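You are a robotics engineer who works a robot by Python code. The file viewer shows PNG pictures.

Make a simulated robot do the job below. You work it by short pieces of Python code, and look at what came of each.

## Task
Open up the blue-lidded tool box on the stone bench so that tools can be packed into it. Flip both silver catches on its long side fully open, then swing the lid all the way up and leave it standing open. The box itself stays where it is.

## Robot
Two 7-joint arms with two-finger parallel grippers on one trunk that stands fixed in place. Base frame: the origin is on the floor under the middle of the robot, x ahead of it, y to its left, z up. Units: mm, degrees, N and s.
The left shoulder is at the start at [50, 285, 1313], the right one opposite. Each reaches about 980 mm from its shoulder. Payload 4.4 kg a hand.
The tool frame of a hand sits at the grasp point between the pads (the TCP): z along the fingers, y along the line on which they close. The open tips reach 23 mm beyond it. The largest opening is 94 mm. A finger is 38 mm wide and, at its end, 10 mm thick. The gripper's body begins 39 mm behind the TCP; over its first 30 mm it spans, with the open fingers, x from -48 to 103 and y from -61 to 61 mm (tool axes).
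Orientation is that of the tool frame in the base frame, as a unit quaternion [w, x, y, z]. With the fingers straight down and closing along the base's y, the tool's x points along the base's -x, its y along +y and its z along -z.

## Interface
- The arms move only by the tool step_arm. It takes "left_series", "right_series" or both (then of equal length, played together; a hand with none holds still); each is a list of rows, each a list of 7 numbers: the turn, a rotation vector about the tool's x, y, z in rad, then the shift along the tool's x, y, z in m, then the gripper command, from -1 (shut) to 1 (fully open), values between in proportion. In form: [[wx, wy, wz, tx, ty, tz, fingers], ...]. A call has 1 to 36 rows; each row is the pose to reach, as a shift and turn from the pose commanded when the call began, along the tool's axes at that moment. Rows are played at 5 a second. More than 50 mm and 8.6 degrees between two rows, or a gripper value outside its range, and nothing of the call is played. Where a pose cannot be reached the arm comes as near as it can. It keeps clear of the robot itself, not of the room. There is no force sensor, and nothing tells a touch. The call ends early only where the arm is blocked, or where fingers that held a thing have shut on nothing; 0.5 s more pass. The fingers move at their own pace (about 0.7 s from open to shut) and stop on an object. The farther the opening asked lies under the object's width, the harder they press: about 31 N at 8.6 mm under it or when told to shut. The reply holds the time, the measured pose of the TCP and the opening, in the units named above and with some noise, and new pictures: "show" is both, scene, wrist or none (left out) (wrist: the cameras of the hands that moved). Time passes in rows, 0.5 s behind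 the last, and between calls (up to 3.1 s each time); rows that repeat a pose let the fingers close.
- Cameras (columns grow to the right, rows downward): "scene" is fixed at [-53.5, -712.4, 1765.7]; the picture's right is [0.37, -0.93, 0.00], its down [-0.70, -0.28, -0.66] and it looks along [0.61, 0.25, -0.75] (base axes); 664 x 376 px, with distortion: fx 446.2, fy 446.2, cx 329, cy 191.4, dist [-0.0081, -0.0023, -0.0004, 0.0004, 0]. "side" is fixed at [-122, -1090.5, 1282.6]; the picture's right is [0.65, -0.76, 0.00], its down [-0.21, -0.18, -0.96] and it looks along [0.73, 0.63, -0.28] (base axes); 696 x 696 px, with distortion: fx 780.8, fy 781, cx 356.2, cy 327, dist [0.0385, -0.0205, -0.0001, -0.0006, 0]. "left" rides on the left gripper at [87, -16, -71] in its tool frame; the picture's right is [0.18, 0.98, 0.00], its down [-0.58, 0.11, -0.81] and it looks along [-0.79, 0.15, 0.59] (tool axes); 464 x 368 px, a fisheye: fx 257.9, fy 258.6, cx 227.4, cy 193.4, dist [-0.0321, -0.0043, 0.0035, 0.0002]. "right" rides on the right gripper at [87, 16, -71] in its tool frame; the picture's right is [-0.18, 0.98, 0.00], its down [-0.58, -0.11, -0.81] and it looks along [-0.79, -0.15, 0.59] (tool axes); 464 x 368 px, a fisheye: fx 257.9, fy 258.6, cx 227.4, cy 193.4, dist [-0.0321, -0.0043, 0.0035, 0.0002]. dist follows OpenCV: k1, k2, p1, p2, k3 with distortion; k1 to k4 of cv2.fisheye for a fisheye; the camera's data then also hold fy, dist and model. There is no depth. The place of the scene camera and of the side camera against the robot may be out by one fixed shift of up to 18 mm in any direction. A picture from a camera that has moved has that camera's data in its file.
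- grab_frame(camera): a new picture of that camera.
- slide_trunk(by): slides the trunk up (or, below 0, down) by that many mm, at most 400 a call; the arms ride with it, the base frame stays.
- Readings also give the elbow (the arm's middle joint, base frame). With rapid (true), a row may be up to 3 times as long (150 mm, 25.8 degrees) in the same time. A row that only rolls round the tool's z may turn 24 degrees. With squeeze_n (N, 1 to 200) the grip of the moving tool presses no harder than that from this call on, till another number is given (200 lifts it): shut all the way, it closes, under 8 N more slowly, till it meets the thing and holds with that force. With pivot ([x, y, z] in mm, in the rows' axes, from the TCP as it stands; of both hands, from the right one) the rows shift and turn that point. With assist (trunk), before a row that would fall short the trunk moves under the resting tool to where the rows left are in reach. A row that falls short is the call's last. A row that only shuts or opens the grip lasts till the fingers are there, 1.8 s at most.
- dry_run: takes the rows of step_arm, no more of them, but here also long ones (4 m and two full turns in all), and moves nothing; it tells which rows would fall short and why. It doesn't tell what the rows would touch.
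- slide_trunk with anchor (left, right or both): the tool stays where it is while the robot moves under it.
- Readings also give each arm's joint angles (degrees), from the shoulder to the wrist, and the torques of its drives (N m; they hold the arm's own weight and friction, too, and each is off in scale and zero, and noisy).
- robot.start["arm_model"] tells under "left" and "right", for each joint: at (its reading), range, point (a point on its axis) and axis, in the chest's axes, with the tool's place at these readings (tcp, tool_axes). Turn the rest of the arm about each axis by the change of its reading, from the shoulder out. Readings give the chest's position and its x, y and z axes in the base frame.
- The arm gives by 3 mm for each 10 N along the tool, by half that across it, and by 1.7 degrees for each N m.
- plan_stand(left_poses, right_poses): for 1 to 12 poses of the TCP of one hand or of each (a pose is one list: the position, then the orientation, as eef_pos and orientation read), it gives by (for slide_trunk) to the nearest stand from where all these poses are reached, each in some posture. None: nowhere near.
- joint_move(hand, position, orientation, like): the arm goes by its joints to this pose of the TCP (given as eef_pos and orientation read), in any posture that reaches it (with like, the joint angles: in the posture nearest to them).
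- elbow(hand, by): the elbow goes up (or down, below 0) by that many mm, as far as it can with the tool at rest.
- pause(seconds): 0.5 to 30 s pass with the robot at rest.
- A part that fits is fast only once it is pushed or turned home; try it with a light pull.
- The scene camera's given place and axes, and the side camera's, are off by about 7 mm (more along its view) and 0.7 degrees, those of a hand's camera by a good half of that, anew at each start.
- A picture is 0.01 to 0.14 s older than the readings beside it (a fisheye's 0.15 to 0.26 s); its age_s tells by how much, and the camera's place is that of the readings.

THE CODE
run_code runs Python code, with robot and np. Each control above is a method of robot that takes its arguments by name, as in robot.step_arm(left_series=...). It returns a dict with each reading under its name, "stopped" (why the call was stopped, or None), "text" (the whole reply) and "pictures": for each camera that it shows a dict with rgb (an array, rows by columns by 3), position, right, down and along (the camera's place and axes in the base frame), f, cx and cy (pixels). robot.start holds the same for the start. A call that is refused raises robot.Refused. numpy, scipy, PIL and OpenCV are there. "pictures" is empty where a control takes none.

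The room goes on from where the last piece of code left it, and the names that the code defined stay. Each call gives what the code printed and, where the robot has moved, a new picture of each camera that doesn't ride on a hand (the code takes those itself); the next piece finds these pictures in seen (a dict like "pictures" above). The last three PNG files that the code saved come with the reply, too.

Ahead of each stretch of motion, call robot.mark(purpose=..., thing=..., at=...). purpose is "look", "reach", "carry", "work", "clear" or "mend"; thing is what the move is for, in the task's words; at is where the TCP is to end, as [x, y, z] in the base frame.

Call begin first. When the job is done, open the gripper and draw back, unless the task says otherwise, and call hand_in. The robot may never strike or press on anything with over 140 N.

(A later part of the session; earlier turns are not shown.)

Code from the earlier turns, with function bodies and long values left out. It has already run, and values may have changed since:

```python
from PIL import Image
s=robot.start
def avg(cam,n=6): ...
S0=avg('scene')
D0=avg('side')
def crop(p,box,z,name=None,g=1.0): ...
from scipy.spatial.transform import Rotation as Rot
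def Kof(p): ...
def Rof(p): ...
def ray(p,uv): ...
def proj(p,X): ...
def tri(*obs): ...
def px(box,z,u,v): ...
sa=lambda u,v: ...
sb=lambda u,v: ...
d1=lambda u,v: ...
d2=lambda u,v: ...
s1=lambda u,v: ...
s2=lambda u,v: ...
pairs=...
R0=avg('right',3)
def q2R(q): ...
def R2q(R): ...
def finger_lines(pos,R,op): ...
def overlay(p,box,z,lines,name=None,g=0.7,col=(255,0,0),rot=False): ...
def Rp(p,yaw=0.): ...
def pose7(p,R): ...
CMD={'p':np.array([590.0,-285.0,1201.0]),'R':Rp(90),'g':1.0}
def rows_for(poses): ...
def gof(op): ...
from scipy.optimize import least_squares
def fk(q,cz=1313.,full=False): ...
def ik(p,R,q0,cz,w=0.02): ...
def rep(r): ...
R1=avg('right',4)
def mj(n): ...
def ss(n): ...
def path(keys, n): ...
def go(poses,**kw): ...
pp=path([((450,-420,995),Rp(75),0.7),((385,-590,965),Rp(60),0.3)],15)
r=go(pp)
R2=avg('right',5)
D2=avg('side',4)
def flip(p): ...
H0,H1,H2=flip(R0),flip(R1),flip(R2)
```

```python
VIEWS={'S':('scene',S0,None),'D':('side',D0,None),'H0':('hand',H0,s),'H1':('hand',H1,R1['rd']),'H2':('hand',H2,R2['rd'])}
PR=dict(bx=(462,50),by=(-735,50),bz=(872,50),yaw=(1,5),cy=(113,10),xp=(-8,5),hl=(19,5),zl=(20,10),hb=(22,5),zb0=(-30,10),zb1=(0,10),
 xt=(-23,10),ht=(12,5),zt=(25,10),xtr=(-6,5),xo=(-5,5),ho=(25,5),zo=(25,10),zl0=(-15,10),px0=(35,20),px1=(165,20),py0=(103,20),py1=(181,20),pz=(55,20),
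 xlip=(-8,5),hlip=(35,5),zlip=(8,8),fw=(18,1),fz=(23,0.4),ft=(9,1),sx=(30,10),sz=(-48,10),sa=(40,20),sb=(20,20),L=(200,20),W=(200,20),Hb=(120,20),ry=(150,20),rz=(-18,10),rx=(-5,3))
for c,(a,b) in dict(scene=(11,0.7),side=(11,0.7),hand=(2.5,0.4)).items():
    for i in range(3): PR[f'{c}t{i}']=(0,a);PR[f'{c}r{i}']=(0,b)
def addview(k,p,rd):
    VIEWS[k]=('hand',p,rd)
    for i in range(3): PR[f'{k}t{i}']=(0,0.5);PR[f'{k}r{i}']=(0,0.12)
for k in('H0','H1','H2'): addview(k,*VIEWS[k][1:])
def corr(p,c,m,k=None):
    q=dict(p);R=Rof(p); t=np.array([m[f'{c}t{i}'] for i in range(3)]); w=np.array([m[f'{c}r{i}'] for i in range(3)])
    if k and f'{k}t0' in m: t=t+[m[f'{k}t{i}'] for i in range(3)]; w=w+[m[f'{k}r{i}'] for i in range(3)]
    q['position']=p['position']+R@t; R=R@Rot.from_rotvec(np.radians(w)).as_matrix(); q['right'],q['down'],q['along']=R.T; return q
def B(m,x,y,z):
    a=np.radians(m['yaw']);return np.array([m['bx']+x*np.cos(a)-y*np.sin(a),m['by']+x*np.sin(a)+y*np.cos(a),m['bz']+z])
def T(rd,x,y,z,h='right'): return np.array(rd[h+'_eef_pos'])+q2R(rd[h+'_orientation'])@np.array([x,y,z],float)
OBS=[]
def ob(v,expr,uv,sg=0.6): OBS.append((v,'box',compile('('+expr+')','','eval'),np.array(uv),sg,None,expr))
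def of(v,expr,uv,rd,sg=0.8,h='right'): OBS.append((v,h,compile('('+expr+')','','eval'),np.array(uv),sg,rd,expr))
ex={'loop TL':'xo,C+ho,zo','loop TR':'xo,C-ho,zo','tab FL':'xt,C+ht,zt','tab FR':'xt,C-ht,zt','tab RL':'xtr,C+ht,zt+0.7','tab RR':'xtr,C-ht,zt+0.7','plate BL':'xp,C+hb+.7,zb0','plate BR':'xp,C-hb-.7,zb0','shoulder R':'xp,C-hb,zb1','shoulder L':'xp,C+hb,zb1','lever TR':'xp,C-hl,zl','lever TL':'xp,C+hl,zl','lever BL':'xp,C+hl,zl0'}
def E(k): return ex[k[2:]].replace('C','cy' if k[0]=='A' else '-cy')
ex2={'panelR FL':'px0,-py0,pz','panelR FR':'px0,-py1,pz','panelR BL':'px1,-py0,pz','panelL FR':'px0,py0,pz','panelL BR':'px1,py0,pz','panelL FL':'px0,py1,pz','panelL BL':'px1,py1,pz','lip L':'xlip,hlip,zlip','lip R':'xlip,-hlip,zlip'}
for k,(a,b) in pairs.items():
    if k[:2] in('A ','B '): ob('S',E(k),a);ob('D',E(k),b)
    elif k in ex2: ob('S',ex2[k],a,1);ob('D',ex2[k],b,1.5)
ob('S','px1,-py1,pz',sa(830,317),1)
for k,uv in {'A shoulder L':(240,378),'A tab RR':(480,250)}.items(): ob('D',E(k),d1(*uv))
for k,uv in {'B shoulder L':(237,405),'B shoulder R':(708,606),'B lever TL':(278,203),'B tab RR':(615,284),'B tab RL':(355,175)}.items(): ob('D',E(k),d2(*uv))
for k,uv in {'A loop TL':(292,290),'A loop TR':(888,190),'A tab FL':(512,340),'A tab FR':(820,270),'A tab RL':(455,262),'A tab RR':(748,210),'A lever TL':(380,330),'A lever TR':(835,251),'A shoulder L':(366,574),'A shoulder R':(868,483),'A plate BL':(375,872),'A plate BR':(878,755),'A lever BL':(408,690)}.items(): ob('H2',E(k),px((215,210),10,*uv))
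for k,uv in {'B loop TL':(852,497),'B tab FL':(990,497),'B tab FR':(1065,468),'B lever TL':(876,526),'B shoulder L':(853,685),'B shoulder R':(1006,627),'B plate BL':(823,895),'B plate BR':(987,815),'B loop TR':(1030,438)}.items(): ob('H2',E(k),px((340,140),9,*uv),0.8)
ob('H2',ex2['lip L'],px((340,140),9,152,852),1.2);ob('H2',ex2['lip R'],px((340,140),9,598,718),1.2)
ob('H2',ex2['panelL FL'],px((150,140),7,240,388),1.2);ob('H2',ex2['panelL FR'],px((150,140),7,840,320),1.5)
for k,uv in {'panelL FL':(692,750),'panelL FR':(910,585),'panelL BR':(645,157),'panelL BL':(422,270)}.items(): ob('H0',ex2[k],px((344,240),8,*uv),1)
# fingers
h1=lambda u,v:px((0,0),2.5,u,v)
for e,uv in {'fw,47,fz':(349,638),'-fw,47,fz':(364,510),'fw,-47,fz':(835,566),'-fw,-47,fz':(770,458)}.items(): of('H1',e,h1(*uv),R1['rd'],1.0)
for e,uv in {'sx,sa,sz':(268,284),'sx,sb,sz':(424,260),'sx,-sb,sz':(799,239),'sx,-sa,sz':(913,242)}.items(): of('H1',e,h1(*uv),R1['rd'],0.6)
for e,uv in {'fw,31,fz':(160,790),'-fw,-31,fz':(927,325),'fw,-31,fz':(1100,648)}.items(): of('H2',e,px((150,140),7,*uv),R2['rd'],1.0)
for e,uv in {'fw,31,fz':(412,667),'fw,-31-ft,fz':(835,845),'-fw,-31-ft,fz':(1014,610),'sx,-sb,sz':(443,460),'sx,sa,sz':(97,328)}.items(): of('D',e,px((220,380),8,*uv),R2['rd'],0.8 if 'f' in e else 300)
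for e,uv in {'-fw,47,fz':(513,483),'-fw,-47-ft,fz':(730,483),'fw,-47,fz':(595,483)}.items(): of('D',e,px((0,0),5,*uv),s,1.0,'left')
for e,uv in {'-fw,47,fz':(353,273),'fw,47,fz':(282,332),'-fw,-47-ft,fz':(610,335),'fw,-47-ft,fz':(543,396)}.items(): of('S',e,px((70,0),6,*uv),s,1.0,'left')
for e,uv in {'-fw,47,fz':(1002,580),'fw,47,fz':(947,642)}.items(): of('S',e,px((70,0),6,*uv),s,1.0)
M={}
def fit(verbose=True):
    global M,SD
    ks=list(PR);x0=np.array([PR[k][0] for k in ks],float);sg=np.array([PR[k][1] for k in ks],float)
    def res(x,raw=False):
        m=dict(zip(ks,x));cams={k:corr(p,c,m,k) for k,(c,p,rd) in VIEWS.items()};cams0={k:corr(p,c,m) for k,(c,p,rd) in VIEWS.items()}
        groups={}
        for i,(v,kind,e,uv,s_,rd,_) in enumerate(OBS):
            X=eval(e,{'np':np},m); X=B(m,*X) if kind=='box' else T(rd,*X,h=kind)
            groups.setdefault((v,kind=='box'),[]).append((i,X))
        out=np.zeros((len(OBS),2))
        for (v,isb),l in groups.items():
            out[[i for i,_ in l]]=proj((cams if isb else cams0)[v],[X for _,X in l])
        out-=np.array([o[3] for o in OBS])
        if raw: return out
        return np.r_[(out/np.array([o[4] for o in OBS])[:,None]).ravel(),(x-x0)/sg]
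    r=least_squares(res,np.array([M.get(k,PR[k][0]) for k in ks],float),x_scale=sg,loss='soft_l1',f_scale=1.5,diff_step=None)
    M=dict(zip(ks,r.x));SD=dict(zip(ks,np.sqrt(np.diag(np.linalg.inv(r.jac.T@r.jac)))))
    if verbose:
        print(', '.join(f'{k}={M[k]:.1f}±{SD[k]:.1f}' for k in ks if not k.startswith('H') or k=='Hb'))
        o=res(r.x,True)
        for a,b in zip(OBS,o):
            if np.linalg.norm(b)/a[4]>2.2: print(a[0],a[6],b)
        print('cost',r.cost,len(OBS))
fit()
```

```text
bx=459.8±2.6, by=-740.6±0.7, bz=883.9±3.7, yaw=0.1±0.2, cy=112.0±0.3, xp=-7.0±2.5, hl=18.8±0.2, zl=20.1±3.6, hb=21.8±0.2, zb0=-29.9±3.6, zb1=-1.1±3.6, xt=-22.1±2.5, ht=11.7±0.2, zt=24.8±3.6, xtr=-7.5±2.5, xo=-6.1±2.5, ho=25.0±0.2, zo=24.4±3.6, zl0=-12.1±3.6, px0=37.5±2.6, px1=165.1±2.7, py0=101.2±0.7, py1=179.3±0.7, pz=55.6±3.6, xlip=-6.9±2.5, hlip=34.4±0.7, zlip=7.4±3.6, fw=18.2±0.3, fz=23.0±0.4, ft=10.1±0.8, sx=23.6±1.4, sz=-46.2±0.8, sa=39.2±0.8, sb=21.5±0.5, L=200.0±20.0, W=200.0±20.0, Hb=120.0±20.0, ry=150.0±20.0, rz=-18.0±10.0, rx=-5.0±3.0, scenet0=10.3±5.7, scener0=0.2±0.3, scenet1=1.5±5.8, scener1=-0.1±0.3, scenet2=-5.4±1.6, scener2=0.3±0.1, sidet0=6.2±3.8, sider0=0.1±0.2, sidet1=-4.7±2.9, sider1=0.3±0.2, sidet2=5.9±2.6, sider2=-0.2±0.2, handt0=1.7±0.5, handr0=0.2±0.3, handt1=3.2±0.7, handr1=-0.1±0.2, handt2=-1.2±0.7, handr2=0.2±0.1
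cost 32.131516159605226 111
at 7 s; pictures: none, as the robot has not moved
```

```python
def sync(r,k=0.6):
    CMD['p']=CMD['p']+k*(np.array(r['right_eef_pos'])-CMD['p'])
    w=Rot.from_matrix(q2R(r['right_orientation'])@CMD['R'].T).as_rotvec(); CMD['R']=Rot.from_rotvec(k*w).as_matrix()@CMD['R']
sync(r)
CORN=np.array([-18.2,0,23.])
def tcp_for(pt,R,c=CORN): return np.array(pt,float)-R@c
Rg=Rp(45)
pre=tcp_for((431,-628.6,912),Rg); grasp=tcp_for((449,-628.6,908.5),Rg); print(pre,grasp)
robot.mark(purpose='reach',thing='near silver catch of the tool box',at=[float(v) for v in grasp])
r=go(path([(pre,Rg,gof(42))],8))
def snap(k,r):
    p=flip(avg('right',5)); addview(k,p,r); return p,avg('side',4)
H3,D3=snap('H3',r); r3=r
def catch_lines(m,C):
    g=lambda *a:B(m,*a); l=[]
    l.append([g(m['xtr'],C+m['ht'],m['zt']),g(m['xt'],C+m['ht'],m['zt']),g(m['xt'],C-m['ht'],m['zt']),g(m['xtr'],C-m['ht'],m['zt'])])
    l.append([g(m['xp'],C+a*m['hb'],m[z]) for a,z in[(1,'zb0'),(1,'zb1'),(-1,'zb1'),(-1,'zb0'),(1,'zb0')]])
    l.append([g(m['xp'],C+a*m['hl'],m[z]) for a,z in[(1,'zl0'),(1,'zl'),(-1,'zl'),(-1,'zl0'),(1,'zl0')]])
    return l
def fl(r): return finger_lines(np.array(r['right_eef_pos']),q2R(r['right_orientation']),r['right_opening'])
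overlay(corr(H3,'hand',M),(140,120,330,310),6,catch_lines(M,M['cy'])+fl(r),'a.png')
crop(H3,(160,150,310,310),7,'b.png',0.7)
crop(D3,(280,440,410,560),8,'c.png',0.7)
```

```text
[ 401.87 -628.6   915.39] [ 419.87 -628.6   911.89]
t 8.7 stop None pos [403.2, -628.1, 915.3] err [ 1.33  0.5  -0.09] roterr [-0.04 -0.18  0.11] open 41.9
  q [61.2, 113.2, -83.6, 123.2, 68.6, -23.5, 25.9] tau [1.18, 9.54, 10.81, -1.59, -0.58, 0.98, -0.06] elbow [-78.1, -678.1, 1185.2] chest [-0.4, 0.0, 1112.4]
at 9 s; pictures: scene, side, a.png, b.png, c.png
```

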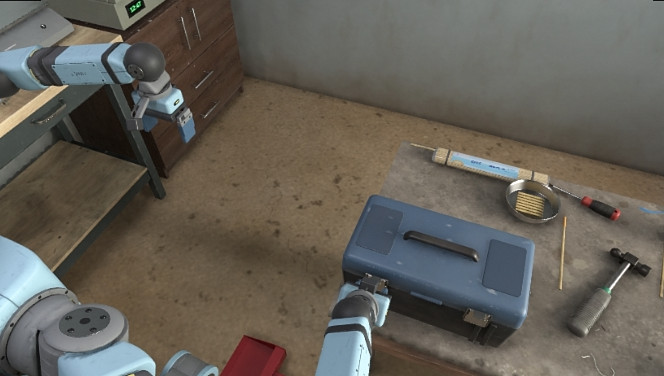

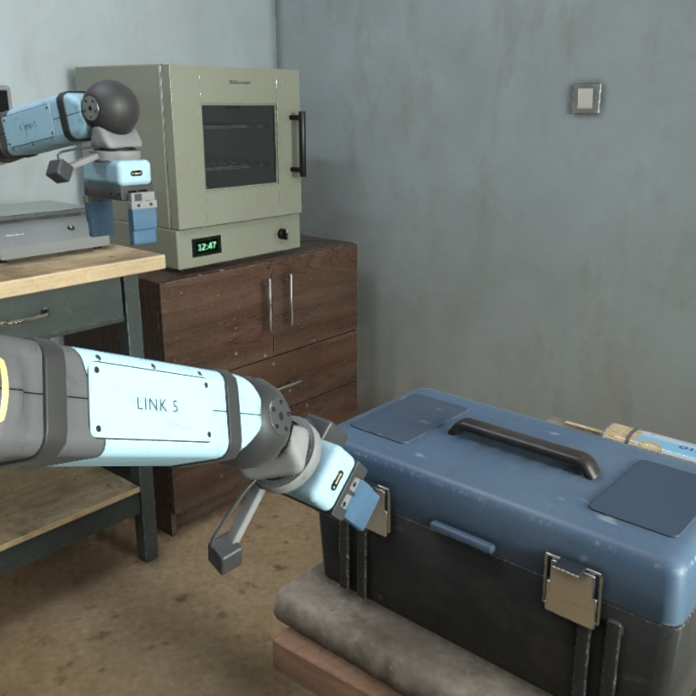

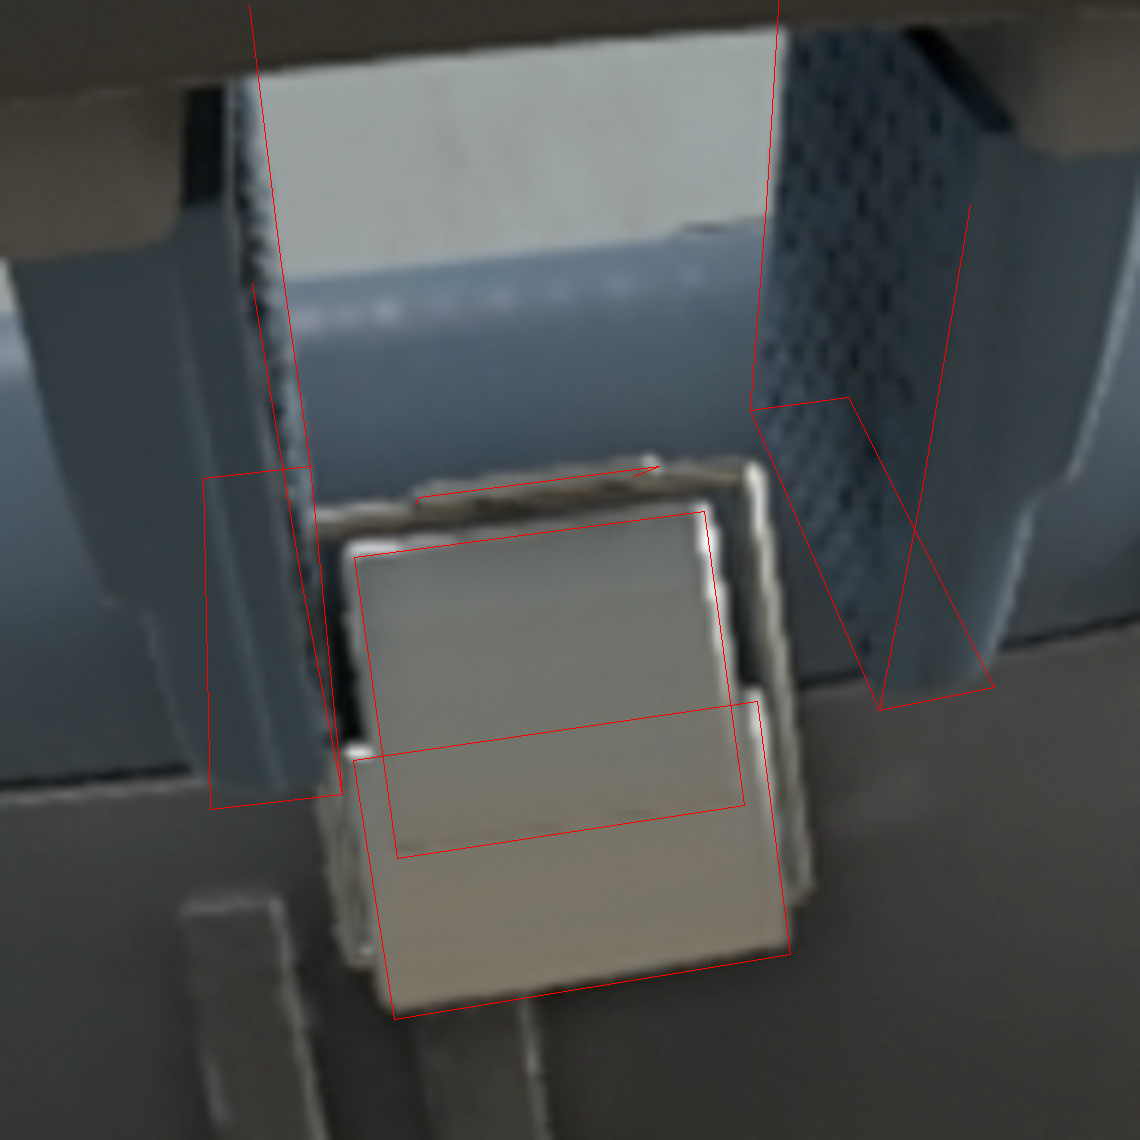

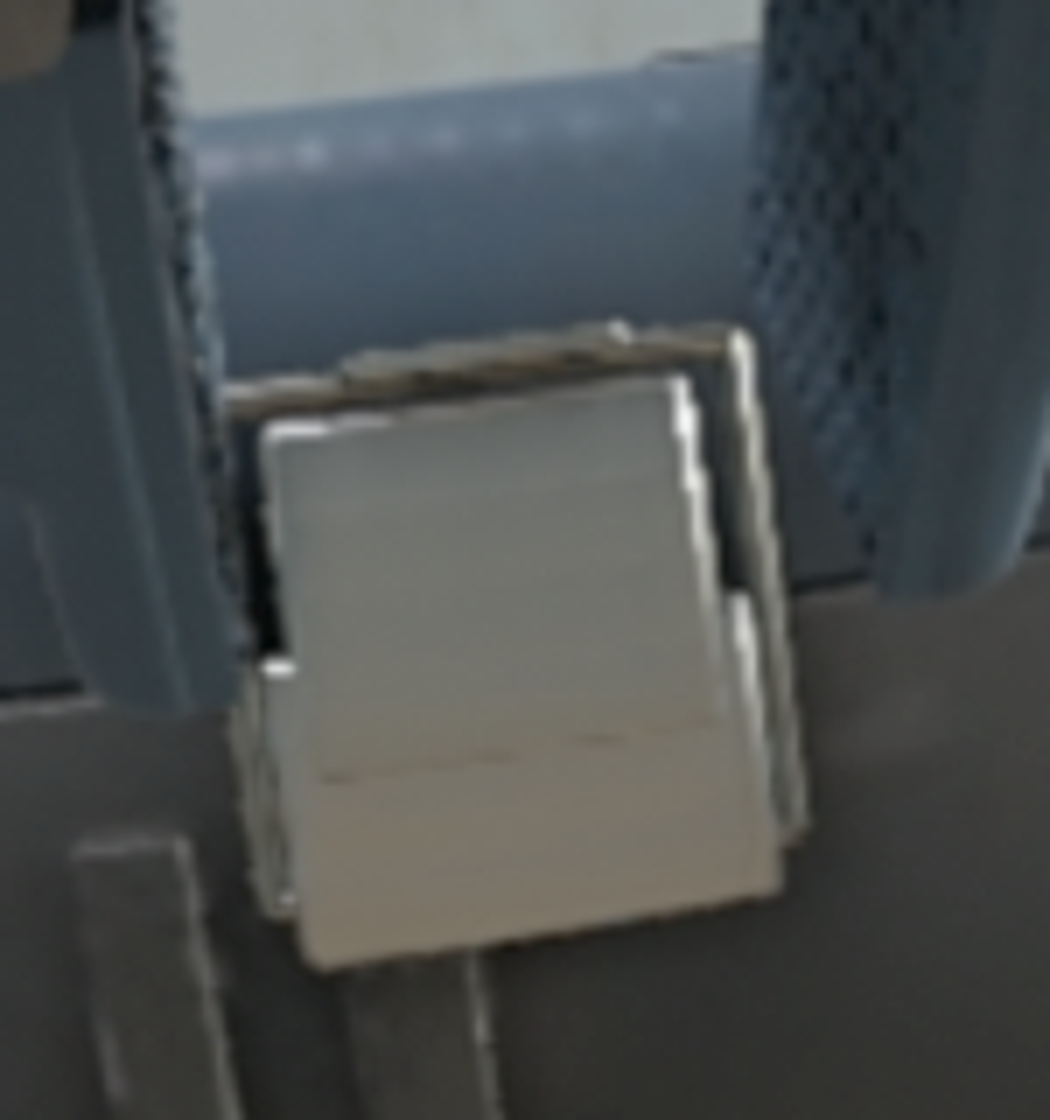

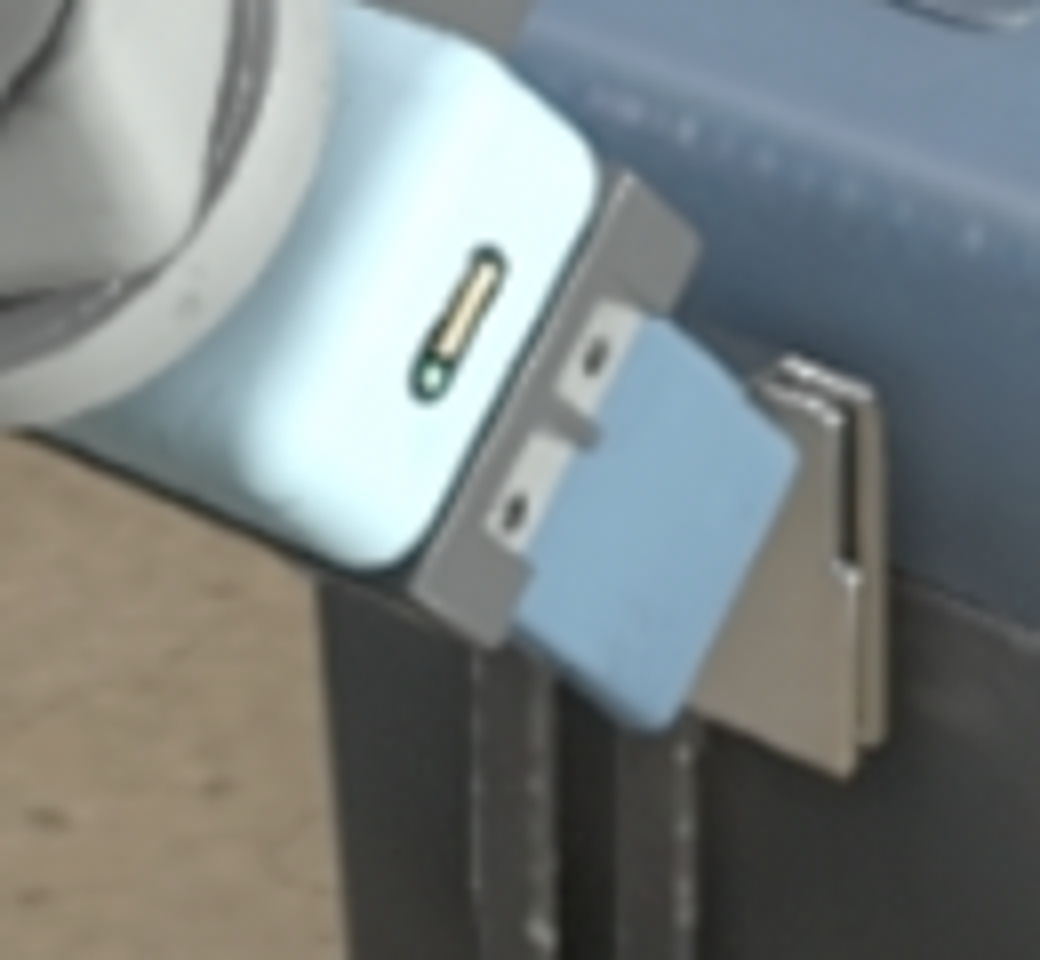

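```python
h3=lambda u,v:px((160,150),7,u,v)
for k,uv in {'A loop TR':(740,337),'A tab FL':(348,362),'A tab FR':(622,328),'A lever TL':(270,432),'A lever TR':(680,383),'A shoulder L':(270,668),'A shoulder R':(741,600),'A plate BL':(310,975),'A plate BR':(785,890),'A lever BL':(318,781)}.items(): ob('H3',E(k),h3(*uv))
of('H3','fw,21,fz',h3(248,707),r3,1);of('H3','fw,-21,fz',h3(882,602),r3,1)
of('D','-fw,-21-ft,fz',px((280,440),8,803,455),r3);of('D','fw,-21-ft,fz',px((280,440),8,662,738),r3)
PR['zo0']=(-24,10)
ob('D','xo,cy-ho,zo0',d1(595,722),1);ob('D','xo,-cy-ho,zo0',d2(733,852),1);ob('D','xo,-cy+ho,zo0',d2(182,615),1)
ob('H2','xo,cy+ho,zo0',px((215,210),10,335,820),1);ob('H2','xo,cy-ho,zo0',px((215,210),10,900,692),1)
ob('H3','xo,cy+ho,zo0',h3(272,912),1);ob('H3','xo,cy-ho,zo0',h3(798,835),1)
def obline(v,expr,uv,u0,sg=0.6):
    k=f'Hu{len(PR)}';PR[k]=(u0,200);ob(v,expr.replace('U',k),uv,sg)
for v,uv,u in [('D',d1(0,262),170),('D',d1(900,645),60),('D',d2(0,283),-70),('D',d2(1000,712),-160),('H2',px((215,210),10,0,615),160),('H2',px((215,210),10,1100,405),70),('H2',px((340,140),9,800,705),-80),('H3',h3(0,702),160),('H3',h3(1050,553),60)]: obline(v,'0,U,0',uv,u)
fit()
for C in(M['cy'],-M['cy']): print('tab front',B(M,M['xt'],C,M['zt']),'loop top',B(M,M['xo'],C,M['zo']),'loop bot',B(M,M['xo'],C,M['zo0']))
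```

```text
bx=457.7±1.1, by=-740.4±0.6, bz=882.4±0.7, yaw=0.1±0.1, cy=111.9±0.3, xp=-4.6±0.8, hl=18.8±0.2, zl=22.2±0.4, hb=21.7±0.2, zb0=-27.7±0.5, zb1=1.2±0.4, xt=-19.7±0.9, ht=11.6±0.1, zt=26.9±0.4, xtr=-5.1±0.9, xo=-3.5±0.9, ho=25.1±0.2, zo=26.2±0.5, zl0=-9.8±0.5, px0=39.9±1.3, px1=167.4±1.5, py0=101.0±0.6, py1=179.1±0.7, pz=57.6±0.8, xlip=-4.5±1.3, hlip=34.3±0.7, zlip=9.6±0.9, fw=18.1±0.2, fz=22.8±0.4, ft=10.1±0.7, sx=24.1±1.3, sz=-46.4±0.7, sa=38.9±0.7, sb=21.3±0.4, L=200.0±20.0, W=200.0±20.0, Hb=120.0±20.0, ry=150.0±20.0, rz=-18.0±10.0, rx=-5.0±3.0, scenet0=10.7±5.6, scener0=0.3±0.3, scenet1=1.9±5.8, scener1=-0.1±0.3, scenet2=-4.8±1.5, scener2=0.3±0.1, sidet0=6.7±3.6, sider0=0.2±0.2, sidet1=-4.2±2.7, sider1=0.2±0.2, sidet2=7.3±2.2, sider2=-0.2±0.2, handt0=1.9±0.5, handr0=0.2±0.3, handt1=3.3±0.7, handr1=-0.2±0.2, handt2=-1.2±0.6, handr2=0.2±0.1, zo0=-22.0±0.5
D fw,-21-ft,fz [ 0.75 -1.87]
cost 44.51939153353585 141
tab front [ 437.93 -628.54  909.28] loop top [ 454.13 -628.52  908.59] loop bot [ 454.13 -628.52  860.38]
tab front [ 438.24 -852.27  909.28] loop top [ 454.44 -852.24  908.59] loop bot [ 454.44 -852.24  860.38]
at 9 s; pictures: none, as the robot has not moved
```

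```python
sync(r3,0.5)
yA=-628.5;yB=-852.3
grasp=tcp_for((449.5,yA,908.8),Rg)
ps=path([(grasp,Rg,gof(36))],4)+[(grasp,Rg,-1.0)]
r=go(ps,squeeze_n=20)
H4,D4=snap('H4',r); r4=r
overlay(corr(H4,'hand',M),(140,110,340,330),5,[],'a.png')
crop(D4,(300,440,430,560),8,'b.png',0.7)
```

```text
t 10.6 stop None pos [420.9, -628.3, 911.7] err [ 0.53  0.2  -0.49] roterr [ 0.06 -0.18  0.15] open 23.9
  q [61.1, 110.5, -82.6, 121.3, 68.1, -24.6, 26.7] tau [1.61, 10.31, 11.06, -0.46, -0.63, 1.02, 0.09] elbow [-60.6, -685.8, 1177.5] chest [-0.4, 0.0, 1112.4]
at 11 s; pictures: scene, side, a.png, b.png
```

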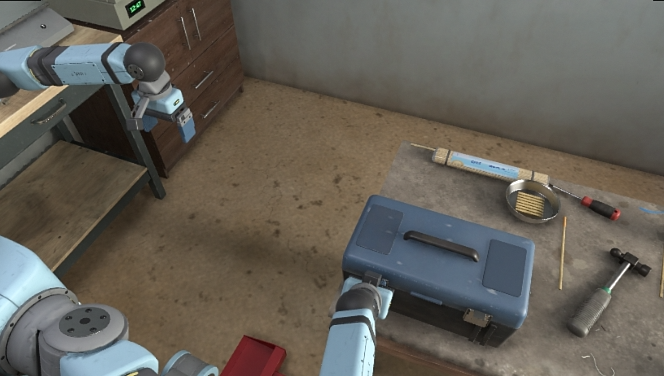

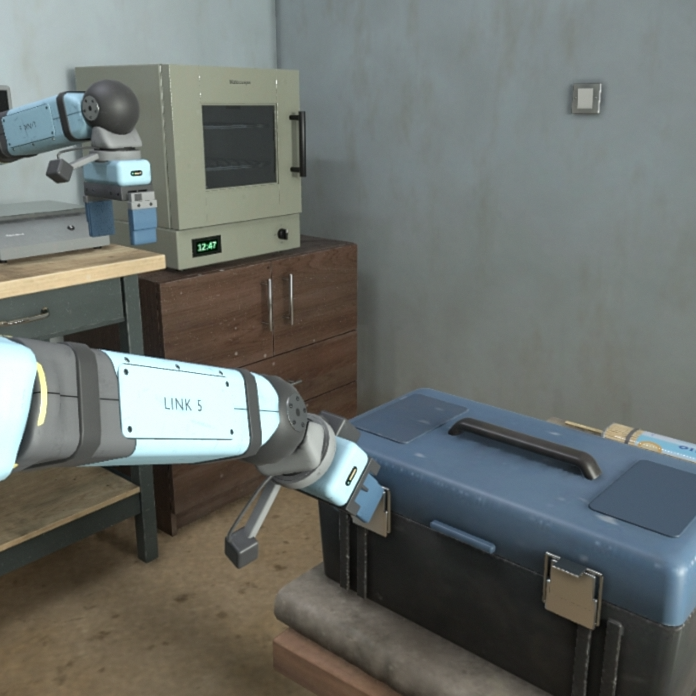

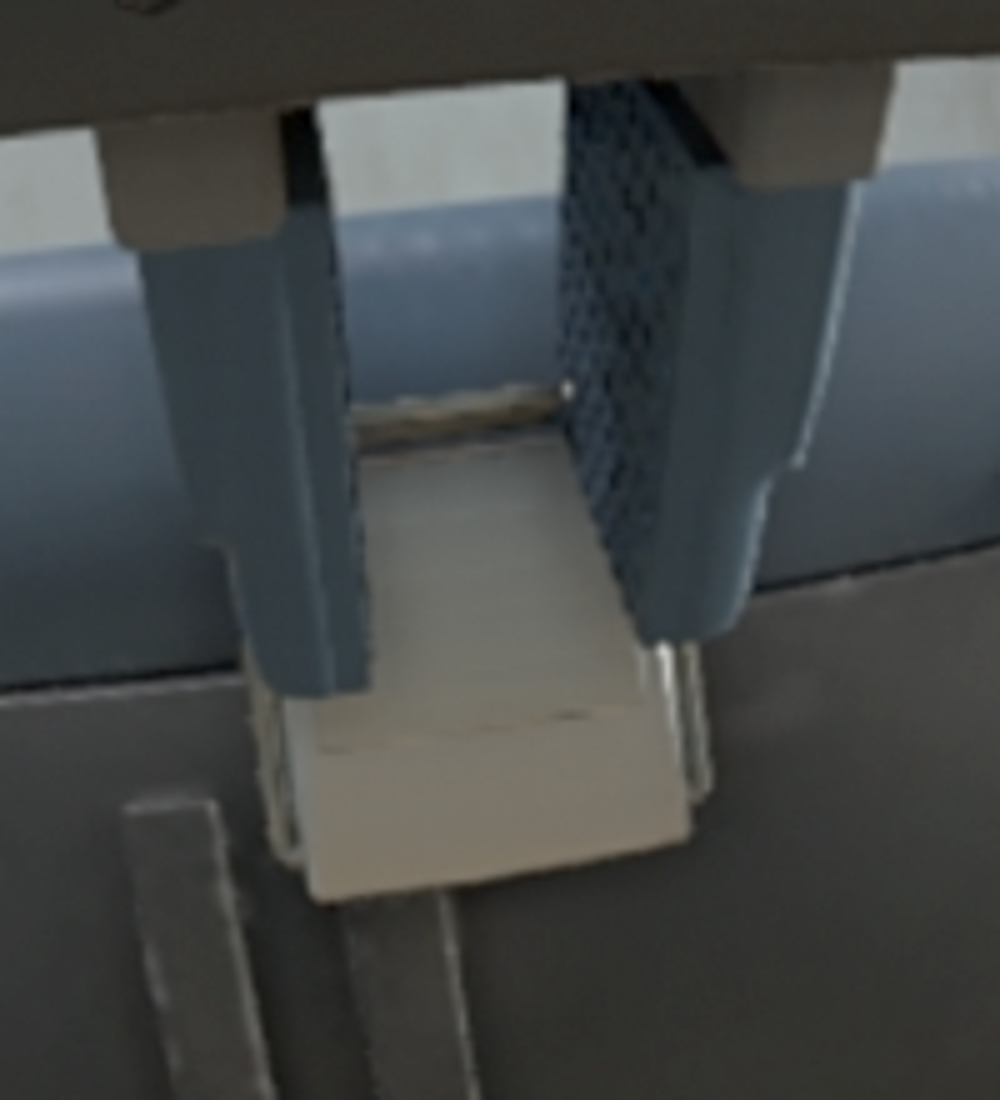

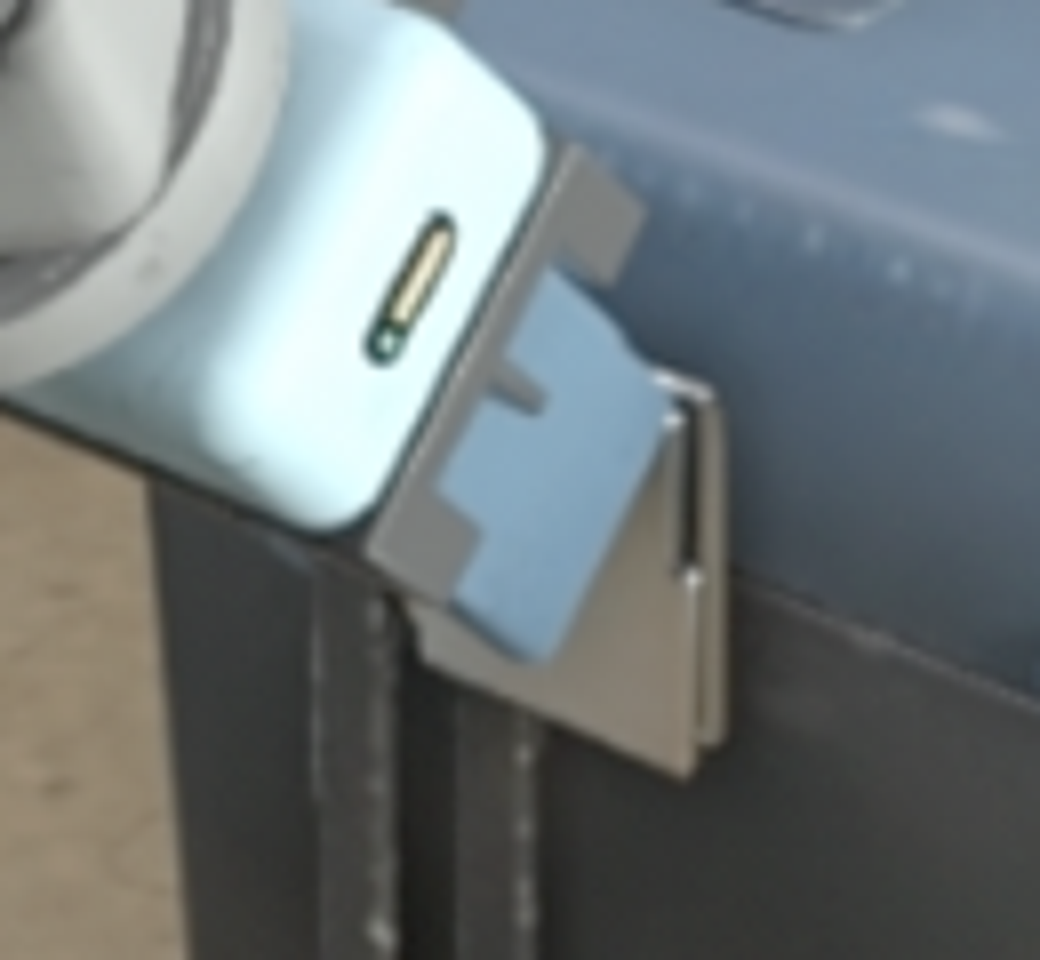

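```python
PIV=np.array([-14,0,18.8]); HC=np.array([454.1,0,860.4])
piv0=grasp+Rg@PIV; print(piv0)
def arc_pose(th,y,piv0,hc):
    v=piv0-hc; v[1]=0
    pt=hc+Rot.from_euler('y',-th,degrees=True).apply(v); pt[1]=y
    R=Rp(45-min(th,120)/4)
    return (pt-R@PIV,R,-1.0)
robot.mark(purpose='work',thing='near silver catch: flip it open',at=[float(v) for v in arc_pose(100,yA,piv0,HC)[0]])
r=go([arc_pose(t,yA,piv0,HC) for t in (2,6,12,18,24,28)])
H5,D5=snap('H5',r); r5=r
overlay(corr(H5,'hand',M),(140,110,340,330),5,catch_lines(M,M['cy'])[1:],'a.png')
crop(D5,(300,440,430,560),8,'b.png',0.7)
```

```text
[ 443.56 -628.5   908.8 ]
t 12.1 stop None pos [399.4, -627.7, 900.3] err [0.76 0.8  1.57] roterr [ 0.15 -0.31 -0.05] open 23.9
  q [69.0, 113.5, -94.3, 123.4, 52.3, -16.3, 37.2] tau [-1.32, 7.12, 10.59, -1.68, -0.36, 0.56, -0.02] elbow [-89.1, -679.9, 1165.5] chest [-0.5, 0.1, 1112.0]
at 12 s; pictures: scene, side, a.png, b.png
```

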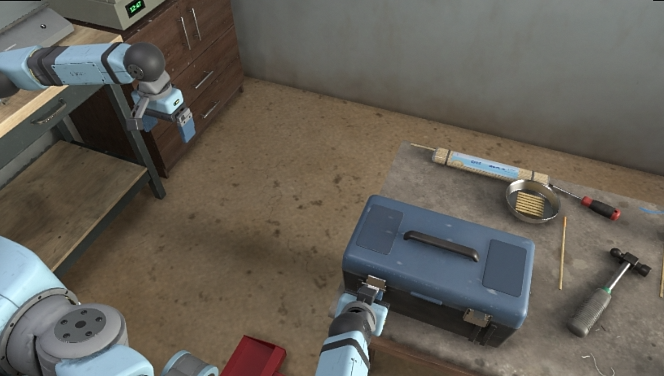

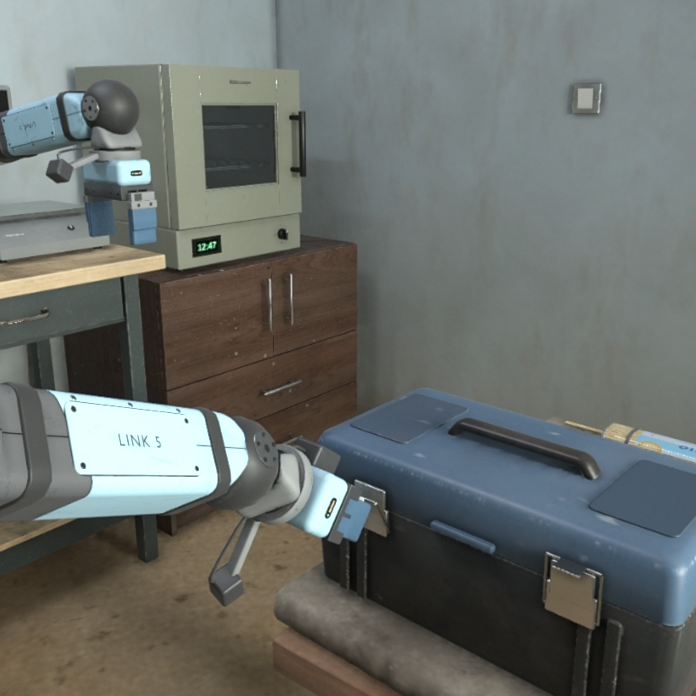

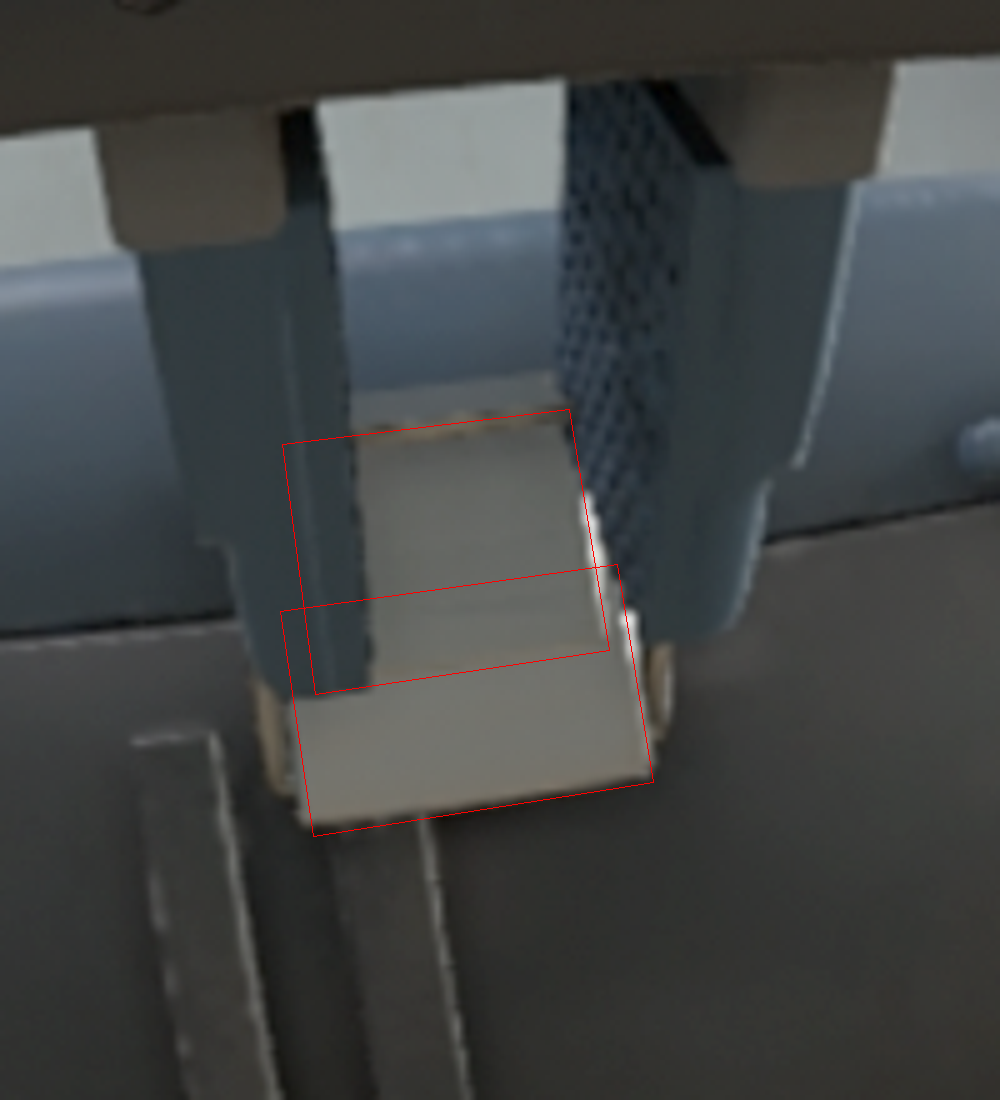

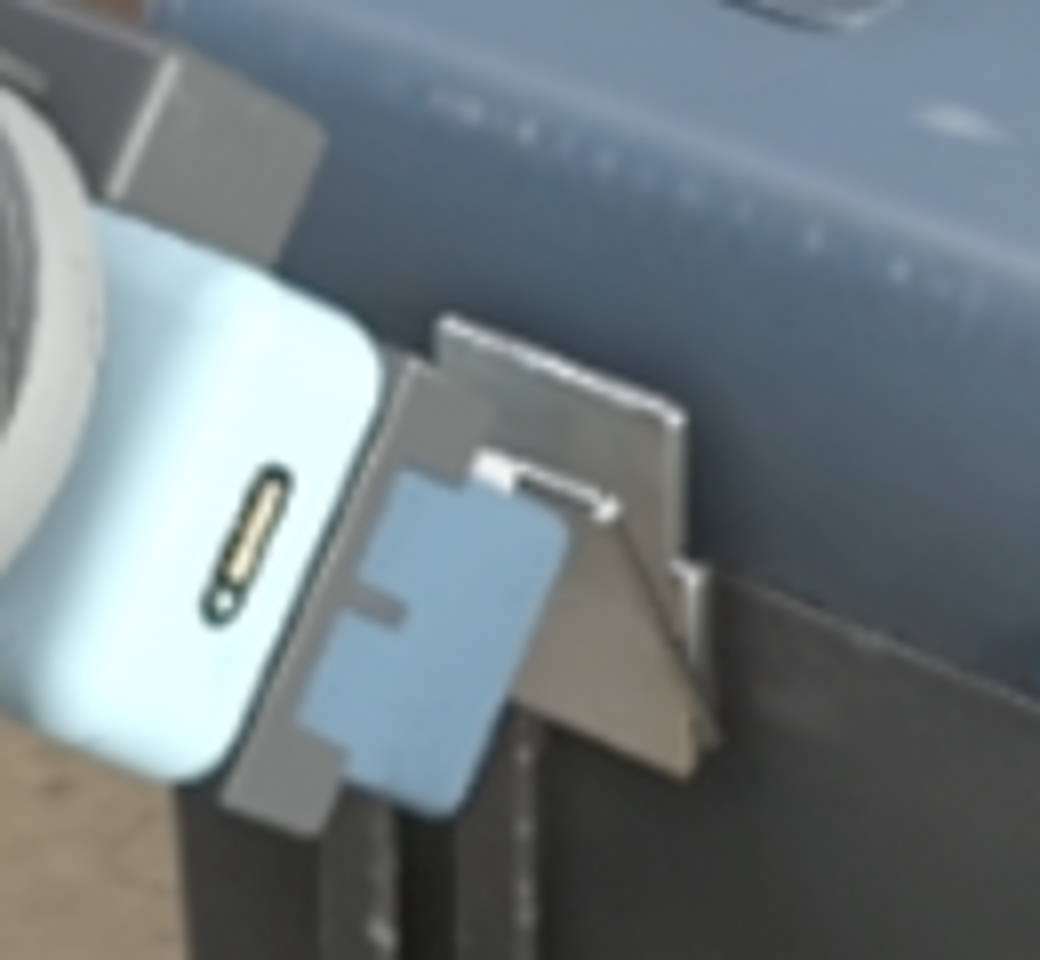

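```python
def loop_pts(m,C,th):
    def g(x,y,z):
        v=Rot.from_euler('y',-th,degrees=True).apply([x-m['xo'],0,z-m['zo0']]); return B(m,m['xo']+v[0],C+y,m['zo0']+v[2])
    return [[g(m['xo'],m['ho'],m['zo0']),g(m['xo'],m['ho'],m['zo']),g(m['xo'],-m['ho'],m['zo']),g(m['xo'],-m['ho'],m['zo0'])],
            [g(m['xo'],m['ht'],m['zt']),g(m['xt'],m['ht'],m['zt']),g(m['xt'],-m['ht'],m['zt']),g(m['xo'],-m['ht'],m['zt'])]]
def loop_angle(p,C,uv,i=2):
    ths=np.arange(0,180,.5);e=[np.linalg.norm(proj(p,loop_pts(M,C,t)[0][i])[0]-uv) for t in ths];return ths[np.argmin(e)],min(e)
print(loop_angle(corr(D5,'side',M),M['cy'],px((300,440),8,607,508)))
r=go([arc_pose(t,yA,piv0,HC) for t in (32,40,50,60,70,78,84,86)])
H6,D6=snap('H6',r); r6=r; S6=avg('scene',4)
overlay(corr(H6,'hand',M),(140,110,340,330),5,loop_pts(M,M['cy'],86),'a.png')
a=overlay(corr(D6,'side',M),(320,465,410,565),7,loop_pts(M,M['cy'],86));b=crop(D6,(320,465,410,565),7,None,0.7)
def side2(name,*ims):
    im=Image.new('RGB',(sum(i.width for i in ims),max(i.height for i in ims)));x=0
    for i in ims: im.paste(i,(x,0));x+=i.width
    im.save(name)
side2('b.png',a,b)
side2('c.png',overlay(corr(S6,'scene',M),(345,265,400,320),11,loop_pts(M,M['cy'],86)),crop(S6,(345,265,400,320),11,None,0.7))
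```

```text
(np.float64(27.5), np.float64(0.42254089813467594))
t 14.0 stop None pos [383.5, -628.1, 847.2] err [ 1.24  0.4  -0.72] roterr [ 0.13 -0.4  -0.19] open 23.9
  q [107.0, 121.6, -131.4, 121.1, 22.6, -8.1, 47.4] tau [-5.02, -5.42, 9.39, 5.48, -0.19, 0.9, 0.08] elbow [-146.5, -651.6, 1039.6] chest [-0.3, -0.2, 1112.0]
at 14 s; pictures: scene, side, a.png, b.png, c.png
```

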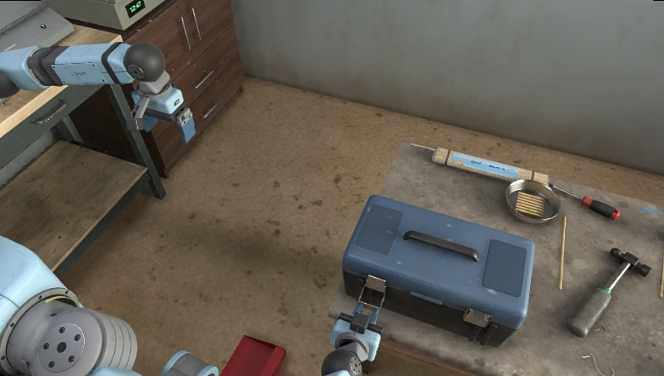

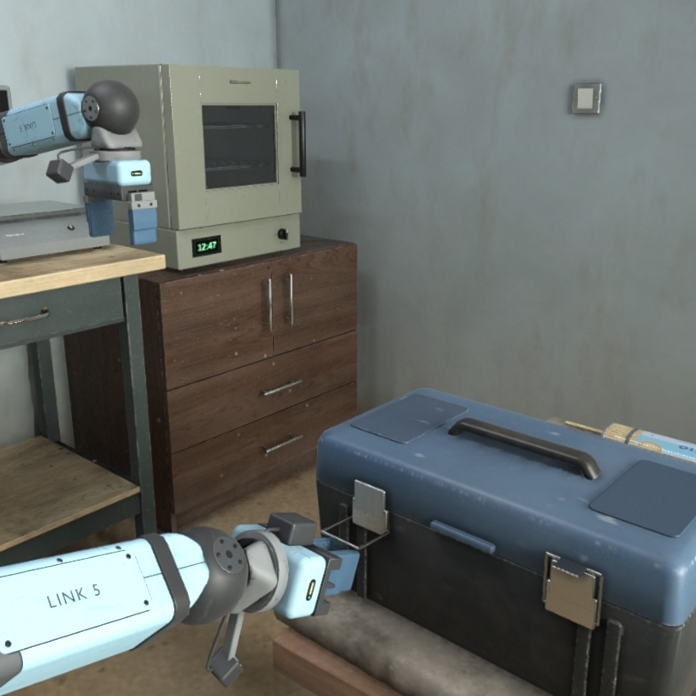

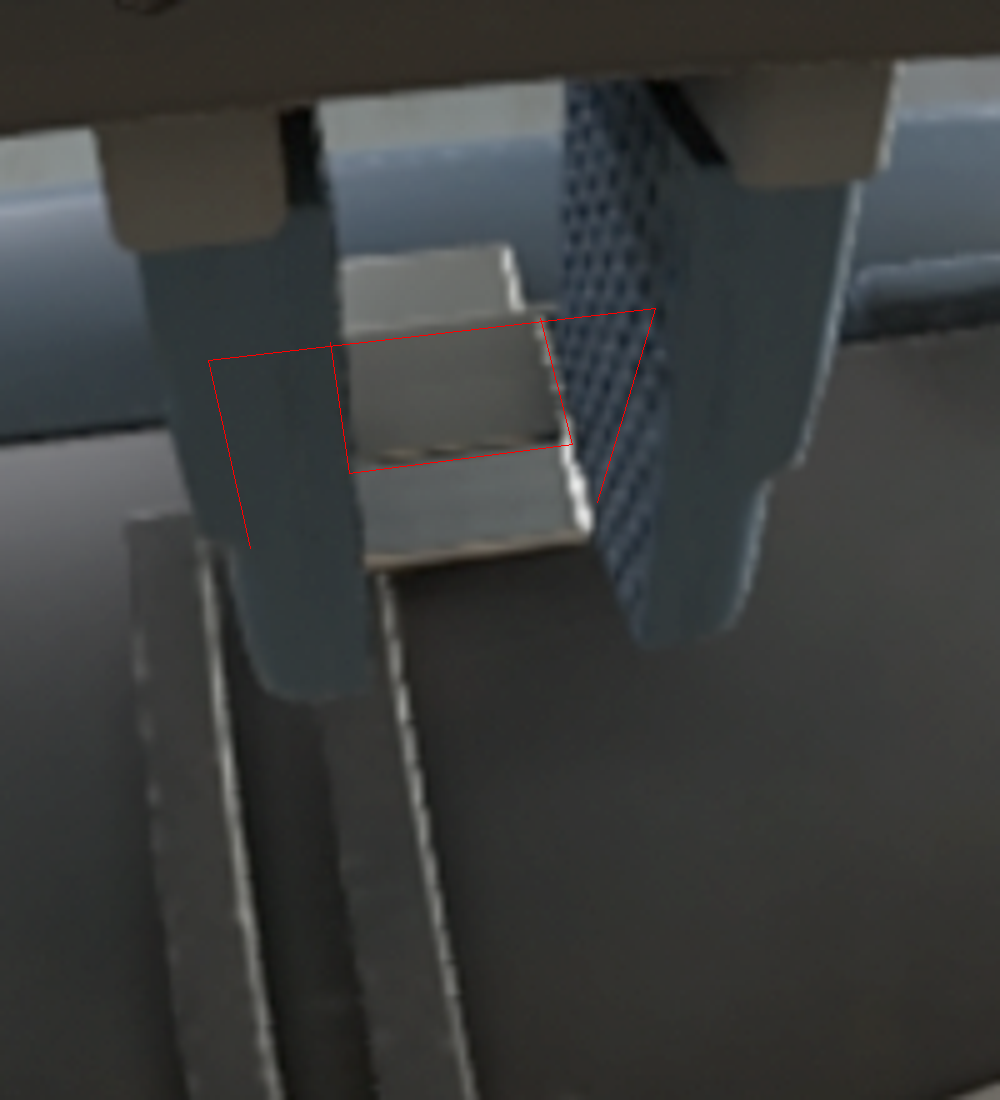

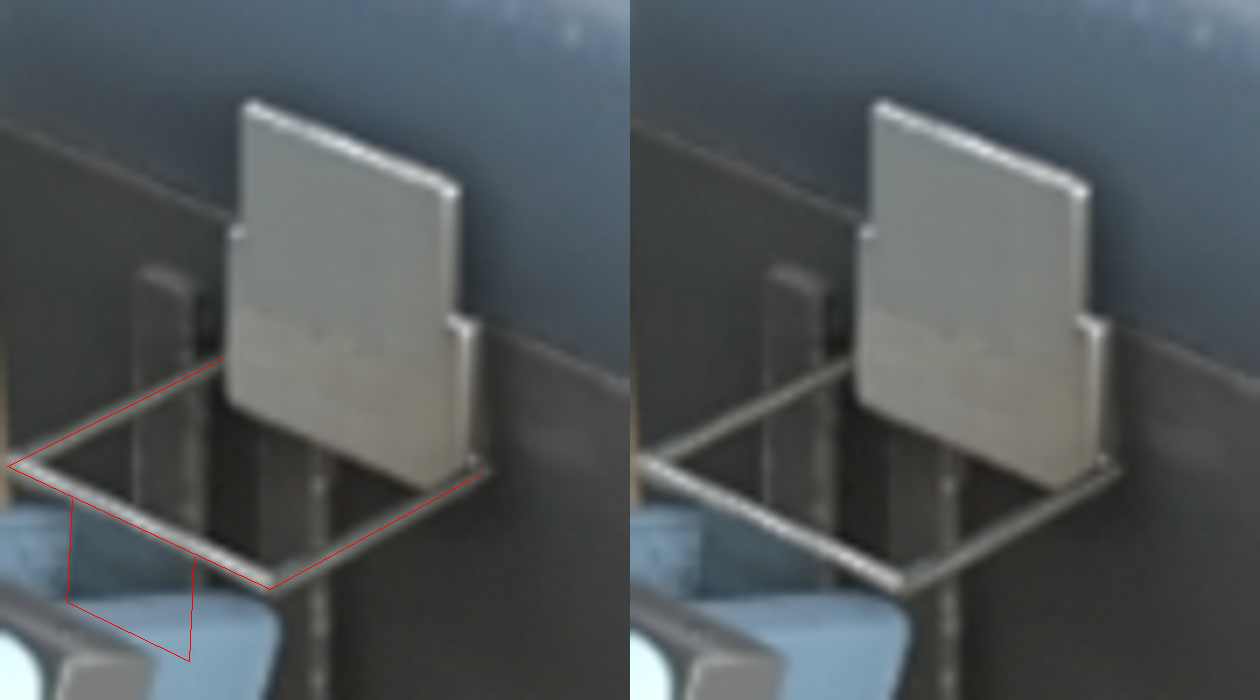

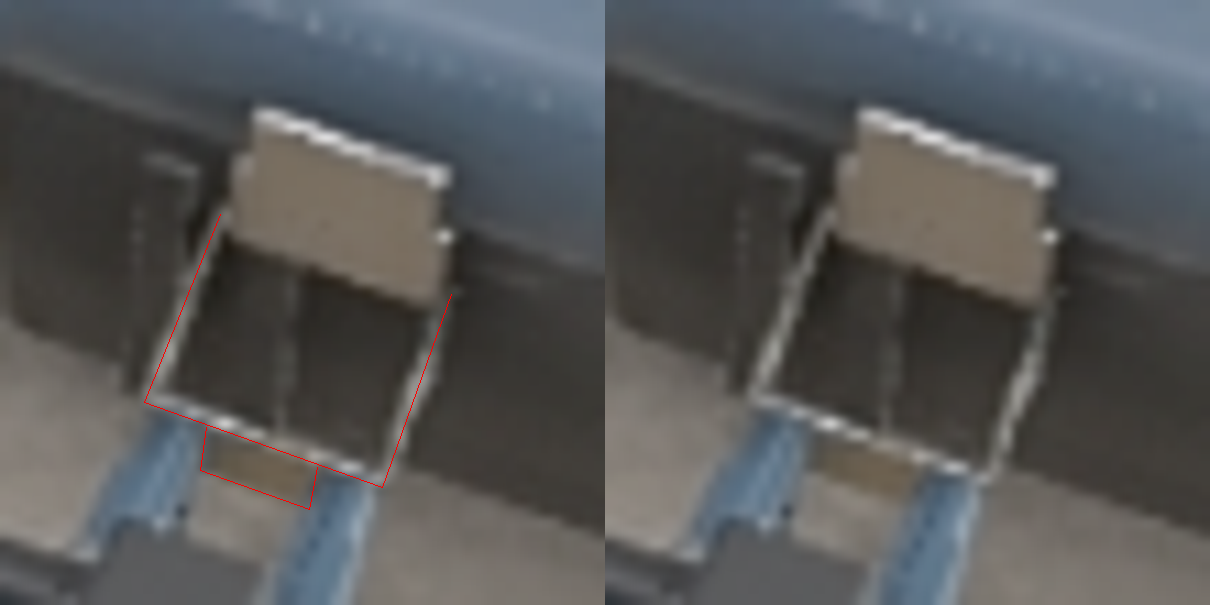

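```python
print(robot.dry_run(right_series=rows_for([arc_pose(t,yA,piv0,HC) for t in (95,105,115,125,135,145,155)]))['text'])
from scipy.ndimage import map_coordinates
def est_theta(D,C,lo=60,hi=175):
    p=corr(D,'side',M); g=D['rgb'].astype(float).min(2); best=[]
    for t in np.arange(lo,hi,0.5):
        L=loop_pts(dict(M,ho=M['ho']-0.6,zo=M['zo']-0.5),C,t)[0]; sc=0
        for a,b in((0,1),(3,2)):
            uv=proj(p,[L[a]+(L[b]-L[a])*u for u in np.linspace(.35,.95,25)]); d=uv[-1]-uv[0]; n=np.array([-d[1],d[0]])/np.linalg.norm(d)
            f=lambda o:map_coordinates(g,(uv+o*n).T[::-1],order=1)
            sc+=np.clip(f(0)-np.maximum(f(2.2),f(-2.2)),-5,25).mean()
        best.append((sc,t))
    return max(best)
def look_catch(tag,r,C,th):
    H,D=snap(tag,r); S=avg('scene',4); print('loop angle',est_theta(D,C))
    c=proj(corr(D,'side',M),B(M,-20,C,-30))[0].astype(int); bx=(c[0]-50,c[1]-55,c[0]+50,c[1]+55)
    c=proj(corr(S,'scene',M),B(M,-20,C,-30))[0].astype(int); bs=(c[0]-28,c[1]-28,c[0]+28,c[1]+28)
    side2('a.png',overlay(corr(D,'side',M),bx,6,loop_pts(M,C,th)),crop(D,bx,6,None,0.7))
    side2('b.png',crop(H,(160,130,320,290),4,None,0.7),overlay(corr(S,'scene',M),bs,11,loop_pts(M,C,th)))
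    return H,D,S
print(est_theta(D6,M['cy']))
r=go([arc_pose(t,yA,piv0,HC) for t in (89,94,98)],squeeze_n=9)
H7,D7,S7=look_catch('H7',r,M['cy'],98)
```

```text
every row is in reach
(np.float64(46.824034313682716), np.float64(86.0))
t 14.9 stop None pos [385.4, -628.5, 836.7] err [0.27 0.   0.  ] roterr [-0.07 -0.3   0.09] open 24.0
  q [113.2, 123.8, -136.5, 119.7, 19.8, -6.0, 46.4] tau [-3.81, -6.71, 9.56, 5.76, -0.34, 1.07, 0.0] elbow [-150.7, -642.6, 1011.7] chest [-0.3, -0.2, 1112.0]
loop angle (np.float64(48.8), np.float64(97.0))
at 15 s; pictures: scene, side, a.png, b.png
```

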